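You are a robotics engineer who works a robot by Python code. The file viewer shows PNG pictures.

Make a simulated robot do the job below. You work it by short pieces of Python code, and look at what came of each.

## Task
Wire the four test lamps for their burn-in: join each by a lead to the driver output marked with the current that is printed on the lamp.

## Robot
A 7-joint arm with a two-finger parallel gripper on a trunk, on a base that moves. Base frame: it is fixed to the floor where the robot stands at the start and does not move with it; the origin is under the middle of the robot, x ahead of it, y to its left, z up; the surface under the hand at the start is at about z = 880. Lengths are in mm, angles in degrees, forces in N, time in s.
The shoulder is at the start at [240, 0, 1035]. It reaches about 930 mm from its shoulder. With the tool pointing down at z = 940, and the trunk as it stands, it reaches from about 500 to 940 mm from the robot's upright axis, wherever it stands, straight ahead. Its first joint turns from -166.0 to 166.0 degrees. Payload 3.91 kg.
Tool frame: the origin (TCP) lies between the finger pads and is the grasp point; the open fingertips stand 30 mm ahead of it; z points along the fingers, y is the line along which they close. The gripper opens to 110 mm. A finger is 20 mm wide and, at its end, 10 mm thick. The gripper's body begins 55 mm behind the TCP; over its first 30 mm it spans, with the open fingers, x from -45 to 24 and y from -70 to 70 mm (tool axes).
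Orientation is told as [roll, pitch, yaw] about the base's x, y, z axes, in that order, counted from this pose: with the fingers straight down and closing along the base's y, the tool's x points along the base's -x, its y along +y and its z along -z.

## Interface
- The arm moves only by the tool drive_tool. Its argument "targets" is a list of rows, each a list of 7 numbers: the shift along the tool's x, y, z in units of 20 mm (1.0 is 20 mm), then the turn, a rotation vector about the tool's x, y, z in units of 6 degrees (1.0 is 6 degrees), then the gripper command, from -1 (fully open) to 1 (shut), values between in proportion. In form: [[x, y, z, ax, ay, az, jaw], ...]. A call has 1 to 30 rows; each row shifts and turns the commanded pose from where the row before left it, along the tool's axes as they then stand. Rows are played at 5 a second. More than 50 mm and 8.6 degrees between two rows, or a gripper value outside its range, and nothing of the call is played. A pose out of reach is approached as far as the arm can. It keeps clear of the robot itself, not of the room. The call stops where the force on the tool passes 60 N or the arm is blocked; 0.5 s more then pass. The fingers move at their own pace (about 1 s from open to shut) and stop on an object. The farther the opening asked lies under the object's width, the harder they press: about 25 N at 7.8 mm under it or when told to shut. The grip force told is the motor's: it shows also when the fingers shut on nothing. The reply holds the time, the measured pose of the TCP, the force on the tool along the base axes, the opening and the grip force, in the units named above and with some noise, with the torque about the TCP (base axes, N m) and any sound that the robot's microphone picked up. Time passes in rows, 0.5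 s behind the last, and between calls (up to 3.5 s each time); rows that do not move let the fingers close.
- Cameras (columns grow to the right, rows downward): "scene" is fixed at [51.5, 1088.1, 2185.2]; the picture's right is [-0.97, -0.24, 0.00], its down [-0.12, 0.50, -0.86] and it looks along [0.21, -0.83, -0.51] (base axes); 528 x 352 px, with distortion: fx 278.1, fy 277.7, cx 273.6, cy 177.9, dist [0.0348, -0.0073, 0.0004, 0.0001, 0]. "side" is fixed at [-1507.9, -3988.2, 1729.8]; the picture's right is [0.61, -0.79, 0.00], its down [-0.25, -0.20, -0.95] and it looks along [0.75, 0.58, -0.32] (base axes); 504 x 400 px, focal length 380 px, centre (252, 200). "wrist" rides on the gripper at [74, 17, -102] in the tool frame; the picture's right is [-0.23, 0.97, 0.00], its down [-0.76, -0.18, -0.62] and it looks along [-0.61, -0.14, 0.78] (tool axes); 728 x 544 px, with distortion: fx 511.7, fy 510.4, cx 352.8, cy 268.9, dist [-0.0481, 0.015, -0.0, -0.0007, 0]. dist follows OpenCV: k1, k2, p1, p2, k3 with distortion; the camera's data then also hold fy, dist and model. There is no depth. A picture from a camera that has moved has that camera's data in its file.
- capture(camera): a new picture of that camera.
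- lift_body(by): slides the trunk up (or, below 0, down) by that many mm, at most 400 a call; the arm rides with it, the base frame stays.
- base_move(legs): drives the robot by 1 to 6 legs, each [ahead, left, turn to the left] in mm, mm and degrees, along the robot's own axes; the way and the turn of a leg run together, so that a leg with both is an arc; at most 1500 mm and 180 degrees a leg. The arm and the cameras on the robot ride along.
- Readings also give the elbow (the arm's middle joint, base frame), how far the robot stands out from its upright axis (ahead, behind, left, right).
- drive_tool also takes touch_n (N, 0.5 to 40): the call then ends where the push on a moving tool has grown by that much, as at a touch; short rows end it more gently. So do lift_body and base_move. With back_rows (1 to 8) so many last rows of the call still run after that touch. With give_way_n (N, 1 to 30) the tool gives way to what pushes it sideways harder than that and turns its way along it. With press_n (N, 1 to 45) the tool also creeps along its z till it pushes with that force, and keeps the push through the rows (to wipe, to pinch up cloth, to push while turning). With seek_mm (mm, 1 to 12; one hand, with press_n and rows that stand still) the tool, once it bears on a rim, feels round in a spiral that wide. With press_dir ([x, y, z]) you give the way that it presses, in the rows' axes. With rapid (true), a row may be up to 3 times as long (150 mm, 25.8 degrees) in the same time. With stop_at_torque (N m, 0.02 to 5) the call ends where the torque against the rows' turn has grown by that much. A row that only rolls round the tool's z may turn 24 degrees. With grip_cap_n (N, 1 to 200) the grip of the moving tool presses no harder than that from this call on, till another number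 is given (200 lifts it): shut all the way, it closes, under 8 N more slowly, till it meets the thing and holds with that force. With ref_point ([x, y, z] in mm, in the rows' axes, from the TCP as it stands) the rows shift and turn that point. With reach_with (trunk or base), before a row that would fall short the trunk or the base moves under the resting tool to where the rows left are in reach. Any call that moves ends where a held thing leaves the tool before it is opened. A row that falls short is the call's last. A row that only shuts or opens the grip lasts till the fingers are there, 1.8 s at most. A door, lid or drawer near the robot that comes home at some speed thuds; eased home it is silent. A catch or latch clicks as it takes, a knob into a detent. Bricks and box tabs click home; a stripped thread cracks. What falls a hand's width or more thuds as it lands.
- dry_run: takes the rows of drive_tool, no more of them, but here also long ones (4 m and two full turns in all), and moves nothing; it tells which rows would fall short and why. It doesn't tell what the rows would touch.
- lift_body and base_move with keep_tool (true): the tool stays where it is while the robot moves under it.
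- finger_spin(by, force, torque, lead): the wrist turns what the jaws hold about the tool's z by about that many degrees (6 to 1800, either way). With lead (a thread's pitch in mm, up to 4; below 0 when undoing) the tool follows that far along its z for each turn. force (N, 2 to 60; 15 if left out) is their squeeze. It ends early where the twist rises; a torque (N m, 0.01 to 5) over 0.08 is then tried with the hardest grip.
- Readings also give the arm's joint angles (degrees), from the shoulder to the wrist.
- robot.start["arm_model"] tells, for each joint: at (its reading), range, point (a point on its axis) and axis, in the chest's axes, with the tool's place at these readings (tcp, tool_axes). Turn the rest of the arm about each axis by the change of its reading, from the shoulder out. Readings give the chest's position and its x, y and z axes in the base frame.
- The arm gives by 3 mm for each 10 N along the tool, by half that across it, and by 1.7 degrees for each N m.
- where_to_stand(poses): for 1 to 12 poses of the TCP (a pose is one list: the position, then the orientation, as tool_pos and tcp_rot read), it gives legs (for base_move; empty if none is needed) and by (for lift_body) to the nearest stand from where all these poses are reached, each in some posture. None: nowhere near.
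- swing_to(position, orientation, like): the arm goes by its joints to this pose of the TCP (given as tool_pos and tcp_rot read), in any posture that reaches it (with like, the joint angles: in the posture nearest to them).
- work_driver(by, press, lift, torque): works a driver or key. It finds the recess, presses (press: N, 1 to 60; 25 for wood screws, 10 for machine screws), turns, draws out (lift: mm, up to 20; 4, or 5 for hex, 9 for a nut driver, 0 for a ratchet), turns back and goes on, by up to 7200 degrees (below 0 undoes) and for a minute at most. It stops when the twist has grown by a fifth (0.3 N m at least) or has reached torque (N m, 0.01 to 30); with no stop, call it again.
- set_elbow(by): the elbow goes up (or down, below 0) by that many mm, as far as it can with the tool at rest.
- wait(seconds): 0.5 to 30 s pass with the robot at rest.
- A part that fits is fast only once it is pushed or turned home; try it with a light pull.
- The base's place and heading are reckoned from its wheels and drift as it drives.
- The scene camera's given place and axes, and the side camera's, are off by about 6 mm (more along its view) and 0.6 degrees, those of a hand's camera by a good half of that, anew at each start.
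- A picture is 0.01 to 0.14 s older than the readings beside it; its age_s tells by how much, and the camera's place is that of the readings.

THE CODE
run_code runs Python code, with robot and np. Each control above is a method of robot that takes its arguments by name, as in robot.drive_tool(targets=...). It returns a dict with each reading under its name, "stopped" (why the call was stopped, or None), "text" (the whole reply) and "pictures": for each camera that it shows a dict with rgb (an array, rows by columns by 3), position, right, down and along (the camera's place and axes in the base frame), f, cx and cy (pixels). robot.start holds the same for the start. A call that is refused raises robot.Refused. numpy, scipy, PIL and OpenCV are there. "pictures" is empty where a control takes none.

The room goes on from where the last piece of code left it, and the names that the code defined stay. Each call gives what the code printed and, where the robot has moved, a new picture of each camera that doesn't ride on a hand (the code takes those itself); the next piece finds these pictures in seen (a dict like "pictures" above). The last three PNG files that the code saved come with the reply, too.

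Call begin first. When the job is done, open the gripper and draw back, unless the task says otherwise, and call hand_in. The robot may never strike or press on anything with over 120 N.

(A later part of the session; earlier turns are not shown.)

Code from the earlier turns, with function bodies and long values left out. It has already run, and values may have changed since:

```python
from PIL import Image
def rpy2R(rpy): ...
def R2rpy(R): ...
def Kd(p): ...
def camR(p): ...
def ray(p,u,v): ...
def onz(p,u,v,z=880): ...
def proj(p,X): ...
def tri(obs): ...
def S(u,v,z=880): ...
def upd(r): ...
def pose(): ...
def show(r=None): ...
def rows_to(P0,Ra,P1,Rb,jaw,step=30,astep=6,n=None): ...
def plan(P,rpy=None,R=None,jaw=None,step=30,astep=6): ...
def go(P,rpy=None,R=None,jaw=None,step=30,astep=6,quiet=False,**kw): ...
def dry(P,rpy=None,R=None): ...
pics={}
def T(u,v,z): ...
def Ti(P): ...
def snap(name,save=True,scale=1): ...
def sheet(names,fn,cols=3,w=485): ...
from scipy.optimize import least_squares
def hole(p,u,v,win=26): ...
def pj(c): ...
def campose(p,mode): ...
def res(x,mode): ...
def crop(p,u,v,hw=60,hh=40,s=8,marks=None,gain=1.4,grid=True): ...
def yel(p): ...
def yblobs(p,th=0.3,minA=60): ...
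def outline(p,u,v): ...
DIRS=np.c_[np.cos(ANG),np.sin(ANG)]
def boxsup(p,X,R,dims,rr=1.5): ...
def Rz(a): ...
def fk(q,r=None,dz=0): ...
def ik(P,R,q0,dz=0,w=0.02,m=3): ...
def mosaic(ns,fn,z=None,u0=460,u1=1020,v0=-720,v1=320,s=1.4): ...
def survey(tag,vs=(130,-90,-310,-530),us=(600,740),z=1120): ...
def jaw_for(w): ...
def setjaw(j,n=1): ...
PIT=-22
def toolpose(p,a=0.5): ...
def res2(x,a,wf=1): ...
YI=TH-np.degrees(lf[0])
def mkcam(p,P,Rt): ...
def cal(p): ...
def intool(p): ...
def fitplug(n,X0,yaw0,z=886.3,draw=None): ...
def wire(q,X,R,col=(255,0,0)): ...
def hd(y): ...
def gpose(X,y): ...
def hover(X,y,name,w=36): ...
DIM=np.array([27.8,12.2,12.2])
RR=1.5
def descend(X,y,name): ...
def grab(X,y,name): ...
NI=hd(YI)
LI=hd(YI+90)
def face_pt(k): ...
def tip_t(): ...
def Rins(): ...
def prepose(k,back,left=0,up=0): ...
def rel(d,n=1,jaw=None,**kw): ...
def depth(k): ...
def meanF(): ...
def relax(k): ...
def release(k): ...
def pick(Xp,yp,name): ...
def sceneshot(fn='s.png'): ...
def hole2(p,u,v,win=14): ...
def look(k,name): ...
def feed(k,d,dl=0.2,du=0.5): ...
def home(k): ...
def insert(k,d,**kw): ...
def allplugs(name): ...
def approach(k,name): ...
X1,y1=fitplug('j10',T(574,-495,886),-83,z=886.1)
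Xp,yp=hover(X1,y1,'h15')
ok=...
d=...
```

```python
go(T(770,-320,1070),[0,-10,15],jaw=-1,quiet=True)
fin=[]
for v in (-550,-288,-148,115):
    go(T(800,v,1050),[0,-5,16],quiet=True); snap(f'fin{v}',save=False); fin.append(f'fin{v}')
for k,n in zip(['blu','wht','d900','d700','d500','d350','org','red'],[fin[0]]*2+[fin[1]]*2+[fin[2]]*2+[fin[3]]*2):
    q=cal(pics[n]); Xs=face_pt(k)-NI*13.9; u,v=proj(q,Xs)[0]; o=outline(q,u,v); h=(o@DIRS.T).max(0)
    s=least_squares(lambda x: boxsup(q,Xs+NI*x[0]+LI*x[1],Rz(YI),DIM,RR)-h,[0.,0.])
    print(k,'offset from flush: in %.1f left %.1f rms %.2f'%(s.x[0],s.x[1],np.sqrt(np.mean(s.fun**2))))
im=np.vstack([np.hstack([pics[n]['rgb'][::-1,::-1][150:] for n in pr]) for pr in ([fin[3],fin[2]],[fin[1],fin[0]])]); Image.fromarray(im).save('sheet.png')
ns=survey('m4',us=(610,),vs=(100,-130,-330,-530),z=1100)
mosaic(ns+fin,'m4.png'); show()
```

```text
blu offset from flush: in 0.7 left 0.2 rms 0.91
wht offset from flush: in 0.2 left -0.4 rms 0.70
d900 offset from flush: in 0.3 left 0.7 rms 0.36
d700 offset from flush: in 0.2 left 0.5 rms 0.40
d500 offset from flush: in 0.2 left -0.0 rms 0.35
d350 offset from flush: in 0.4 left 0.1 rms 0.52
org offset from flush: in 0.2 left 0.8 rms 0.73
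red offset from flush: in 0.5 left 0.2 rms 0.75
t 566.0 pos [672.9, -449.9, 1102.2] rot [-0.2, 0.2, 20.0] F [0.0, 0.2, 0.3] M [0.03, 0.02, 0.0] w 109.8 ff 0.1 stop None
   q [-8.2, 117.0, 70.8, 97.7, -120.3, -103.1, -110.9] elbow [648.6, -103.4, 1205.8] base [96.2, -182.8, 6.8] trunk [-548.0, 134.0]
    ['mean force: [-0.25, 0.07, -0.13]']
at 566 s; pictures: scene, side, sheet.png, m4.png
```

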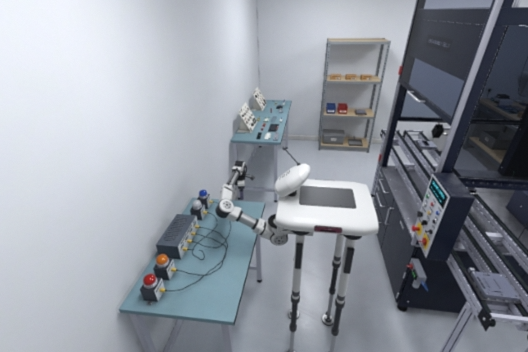

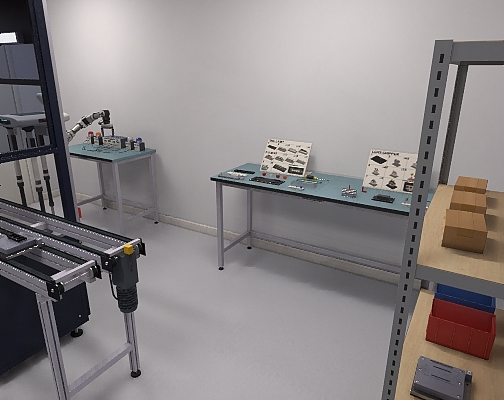

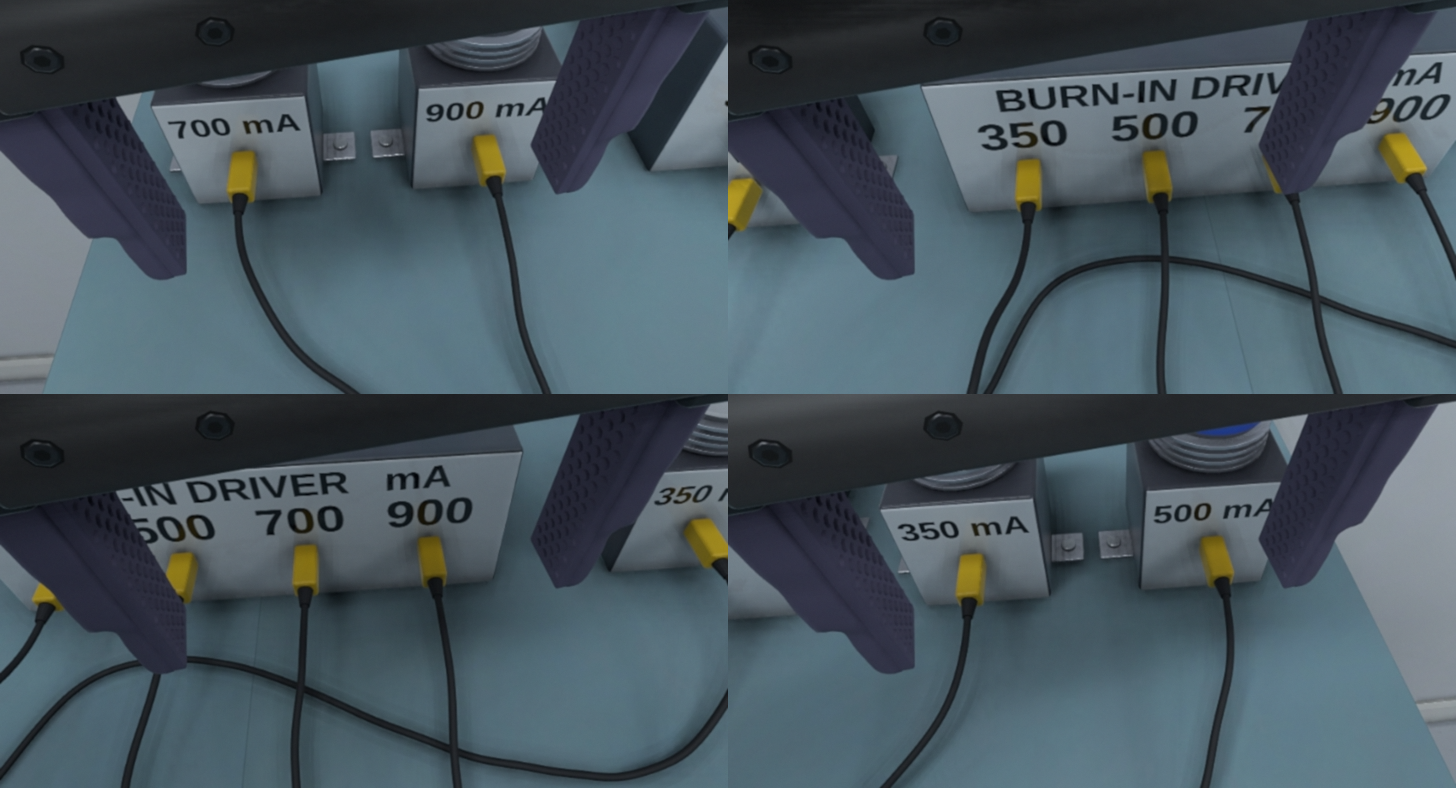

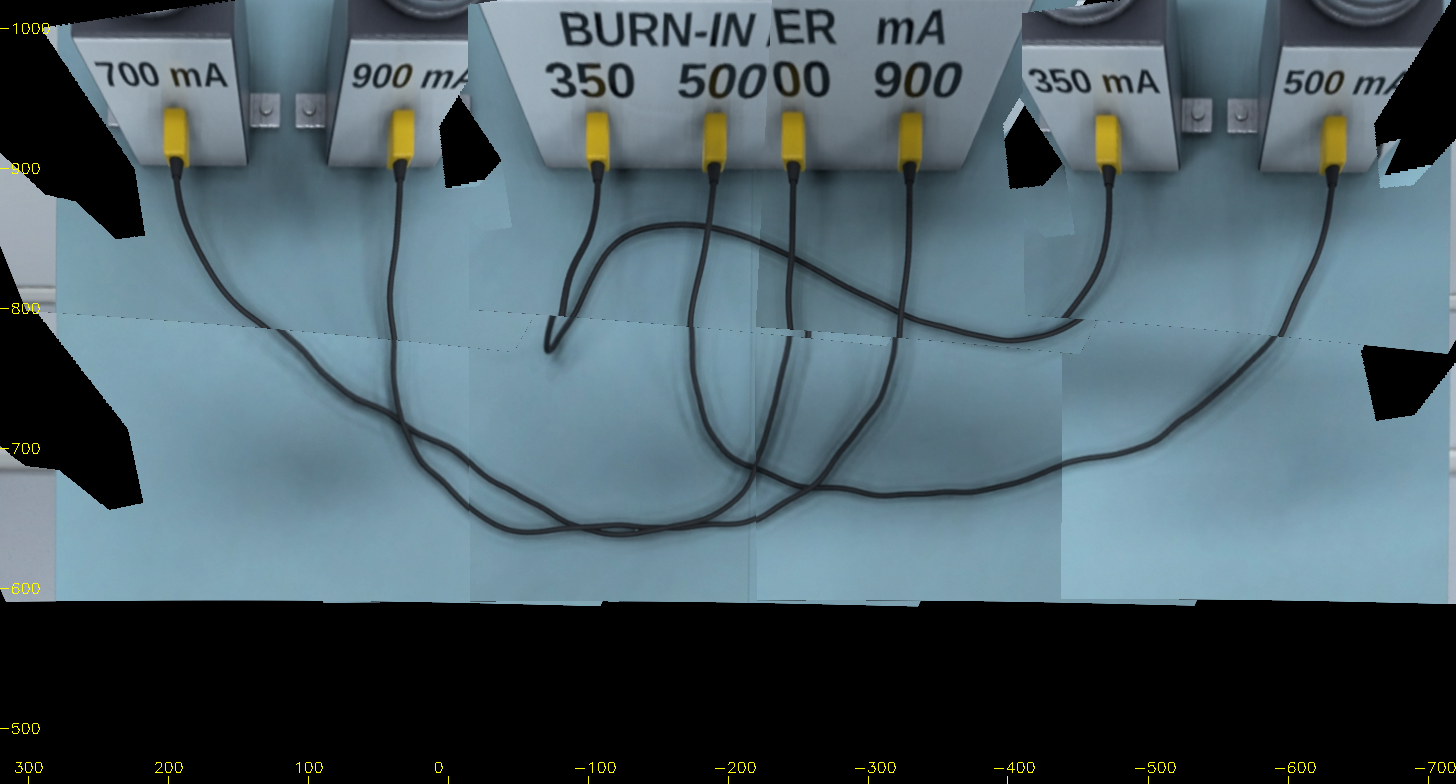

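```python
go(T(610,-125,1010),[0,0,20],quiet=True); p_=snap('tw',save=False); q=cal(p_); u,v=proj(q,T(645,-130,884))[0]
Image.fromarray(crop(q,u,v,200,60,4,gain=2.2,grid=False)[::-1,::-1].copy()).save('k.png')
go(T(600,-330,1140),[0,-10,10],jaw=-1); upd(robot.wait(seconds=3)); sceneshot()
```

```text
t 572.1 pos [637.2, -250.6, 1137.7] rot [0.4, -10.2, 9.9] F [0.3, 0.9, -0.3] M [0.0, -0.01, 0.0] w 109.8 ff 0.0 stop None
   q [-49.1, 120.6, 50.3, 120.2, -126.9, -103.0, -88.6] elbow [523.6, 80.2, 1234.4] base [96.2, -182.8, 6.8] trunk [-548.0, 134.0]
    ["joints allow a turn about the tool's z of: [270.0, -80.0]"]
at 575 s; pictures: scene, side, k.png, s.png
```

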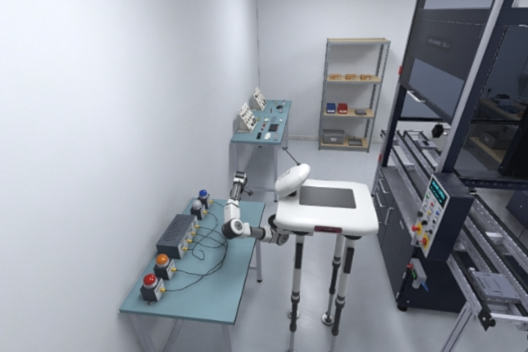

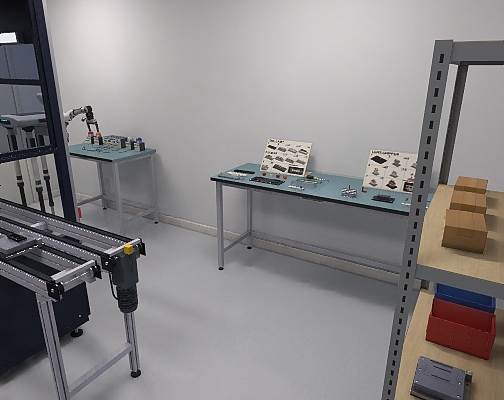

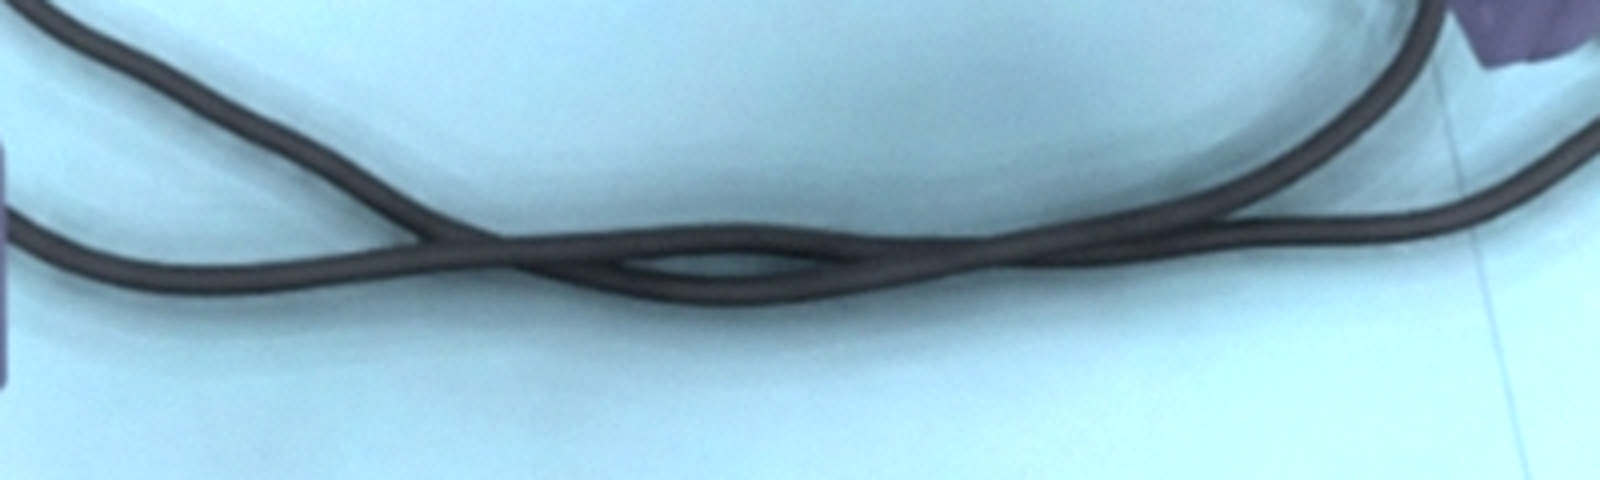

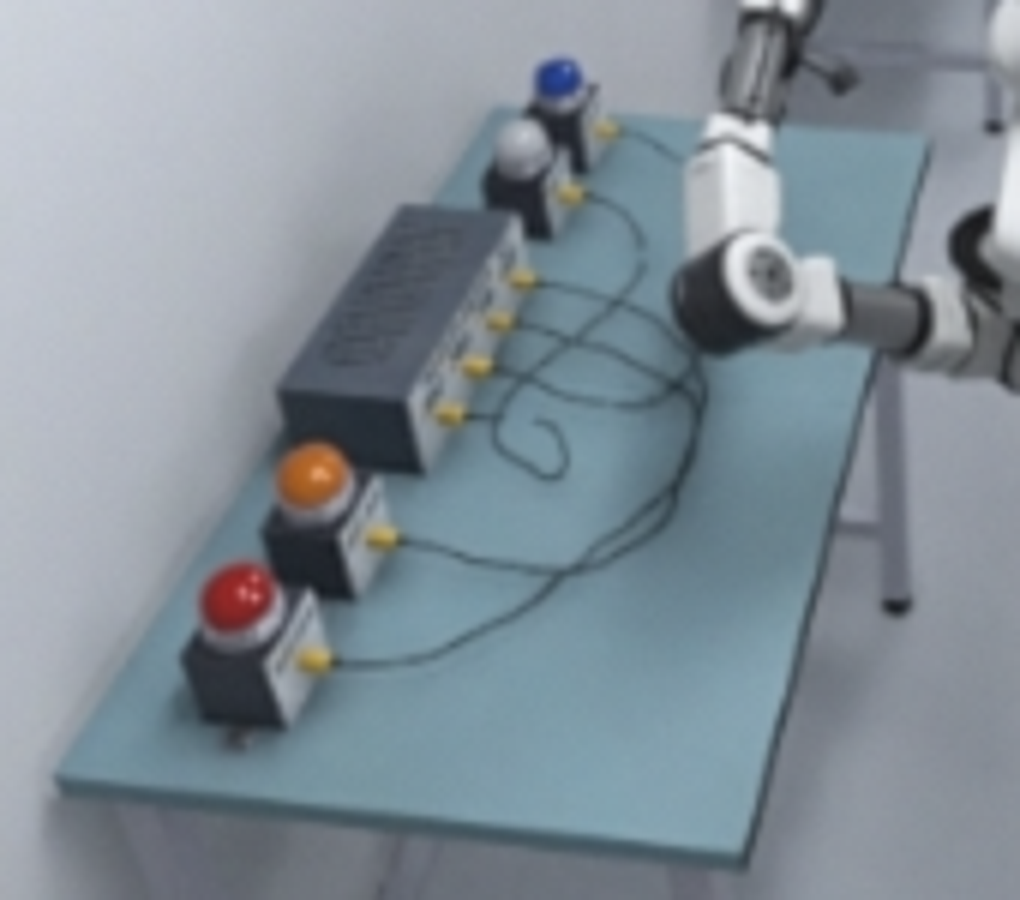

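Request:
hand_in()

```text
Handed in.
```

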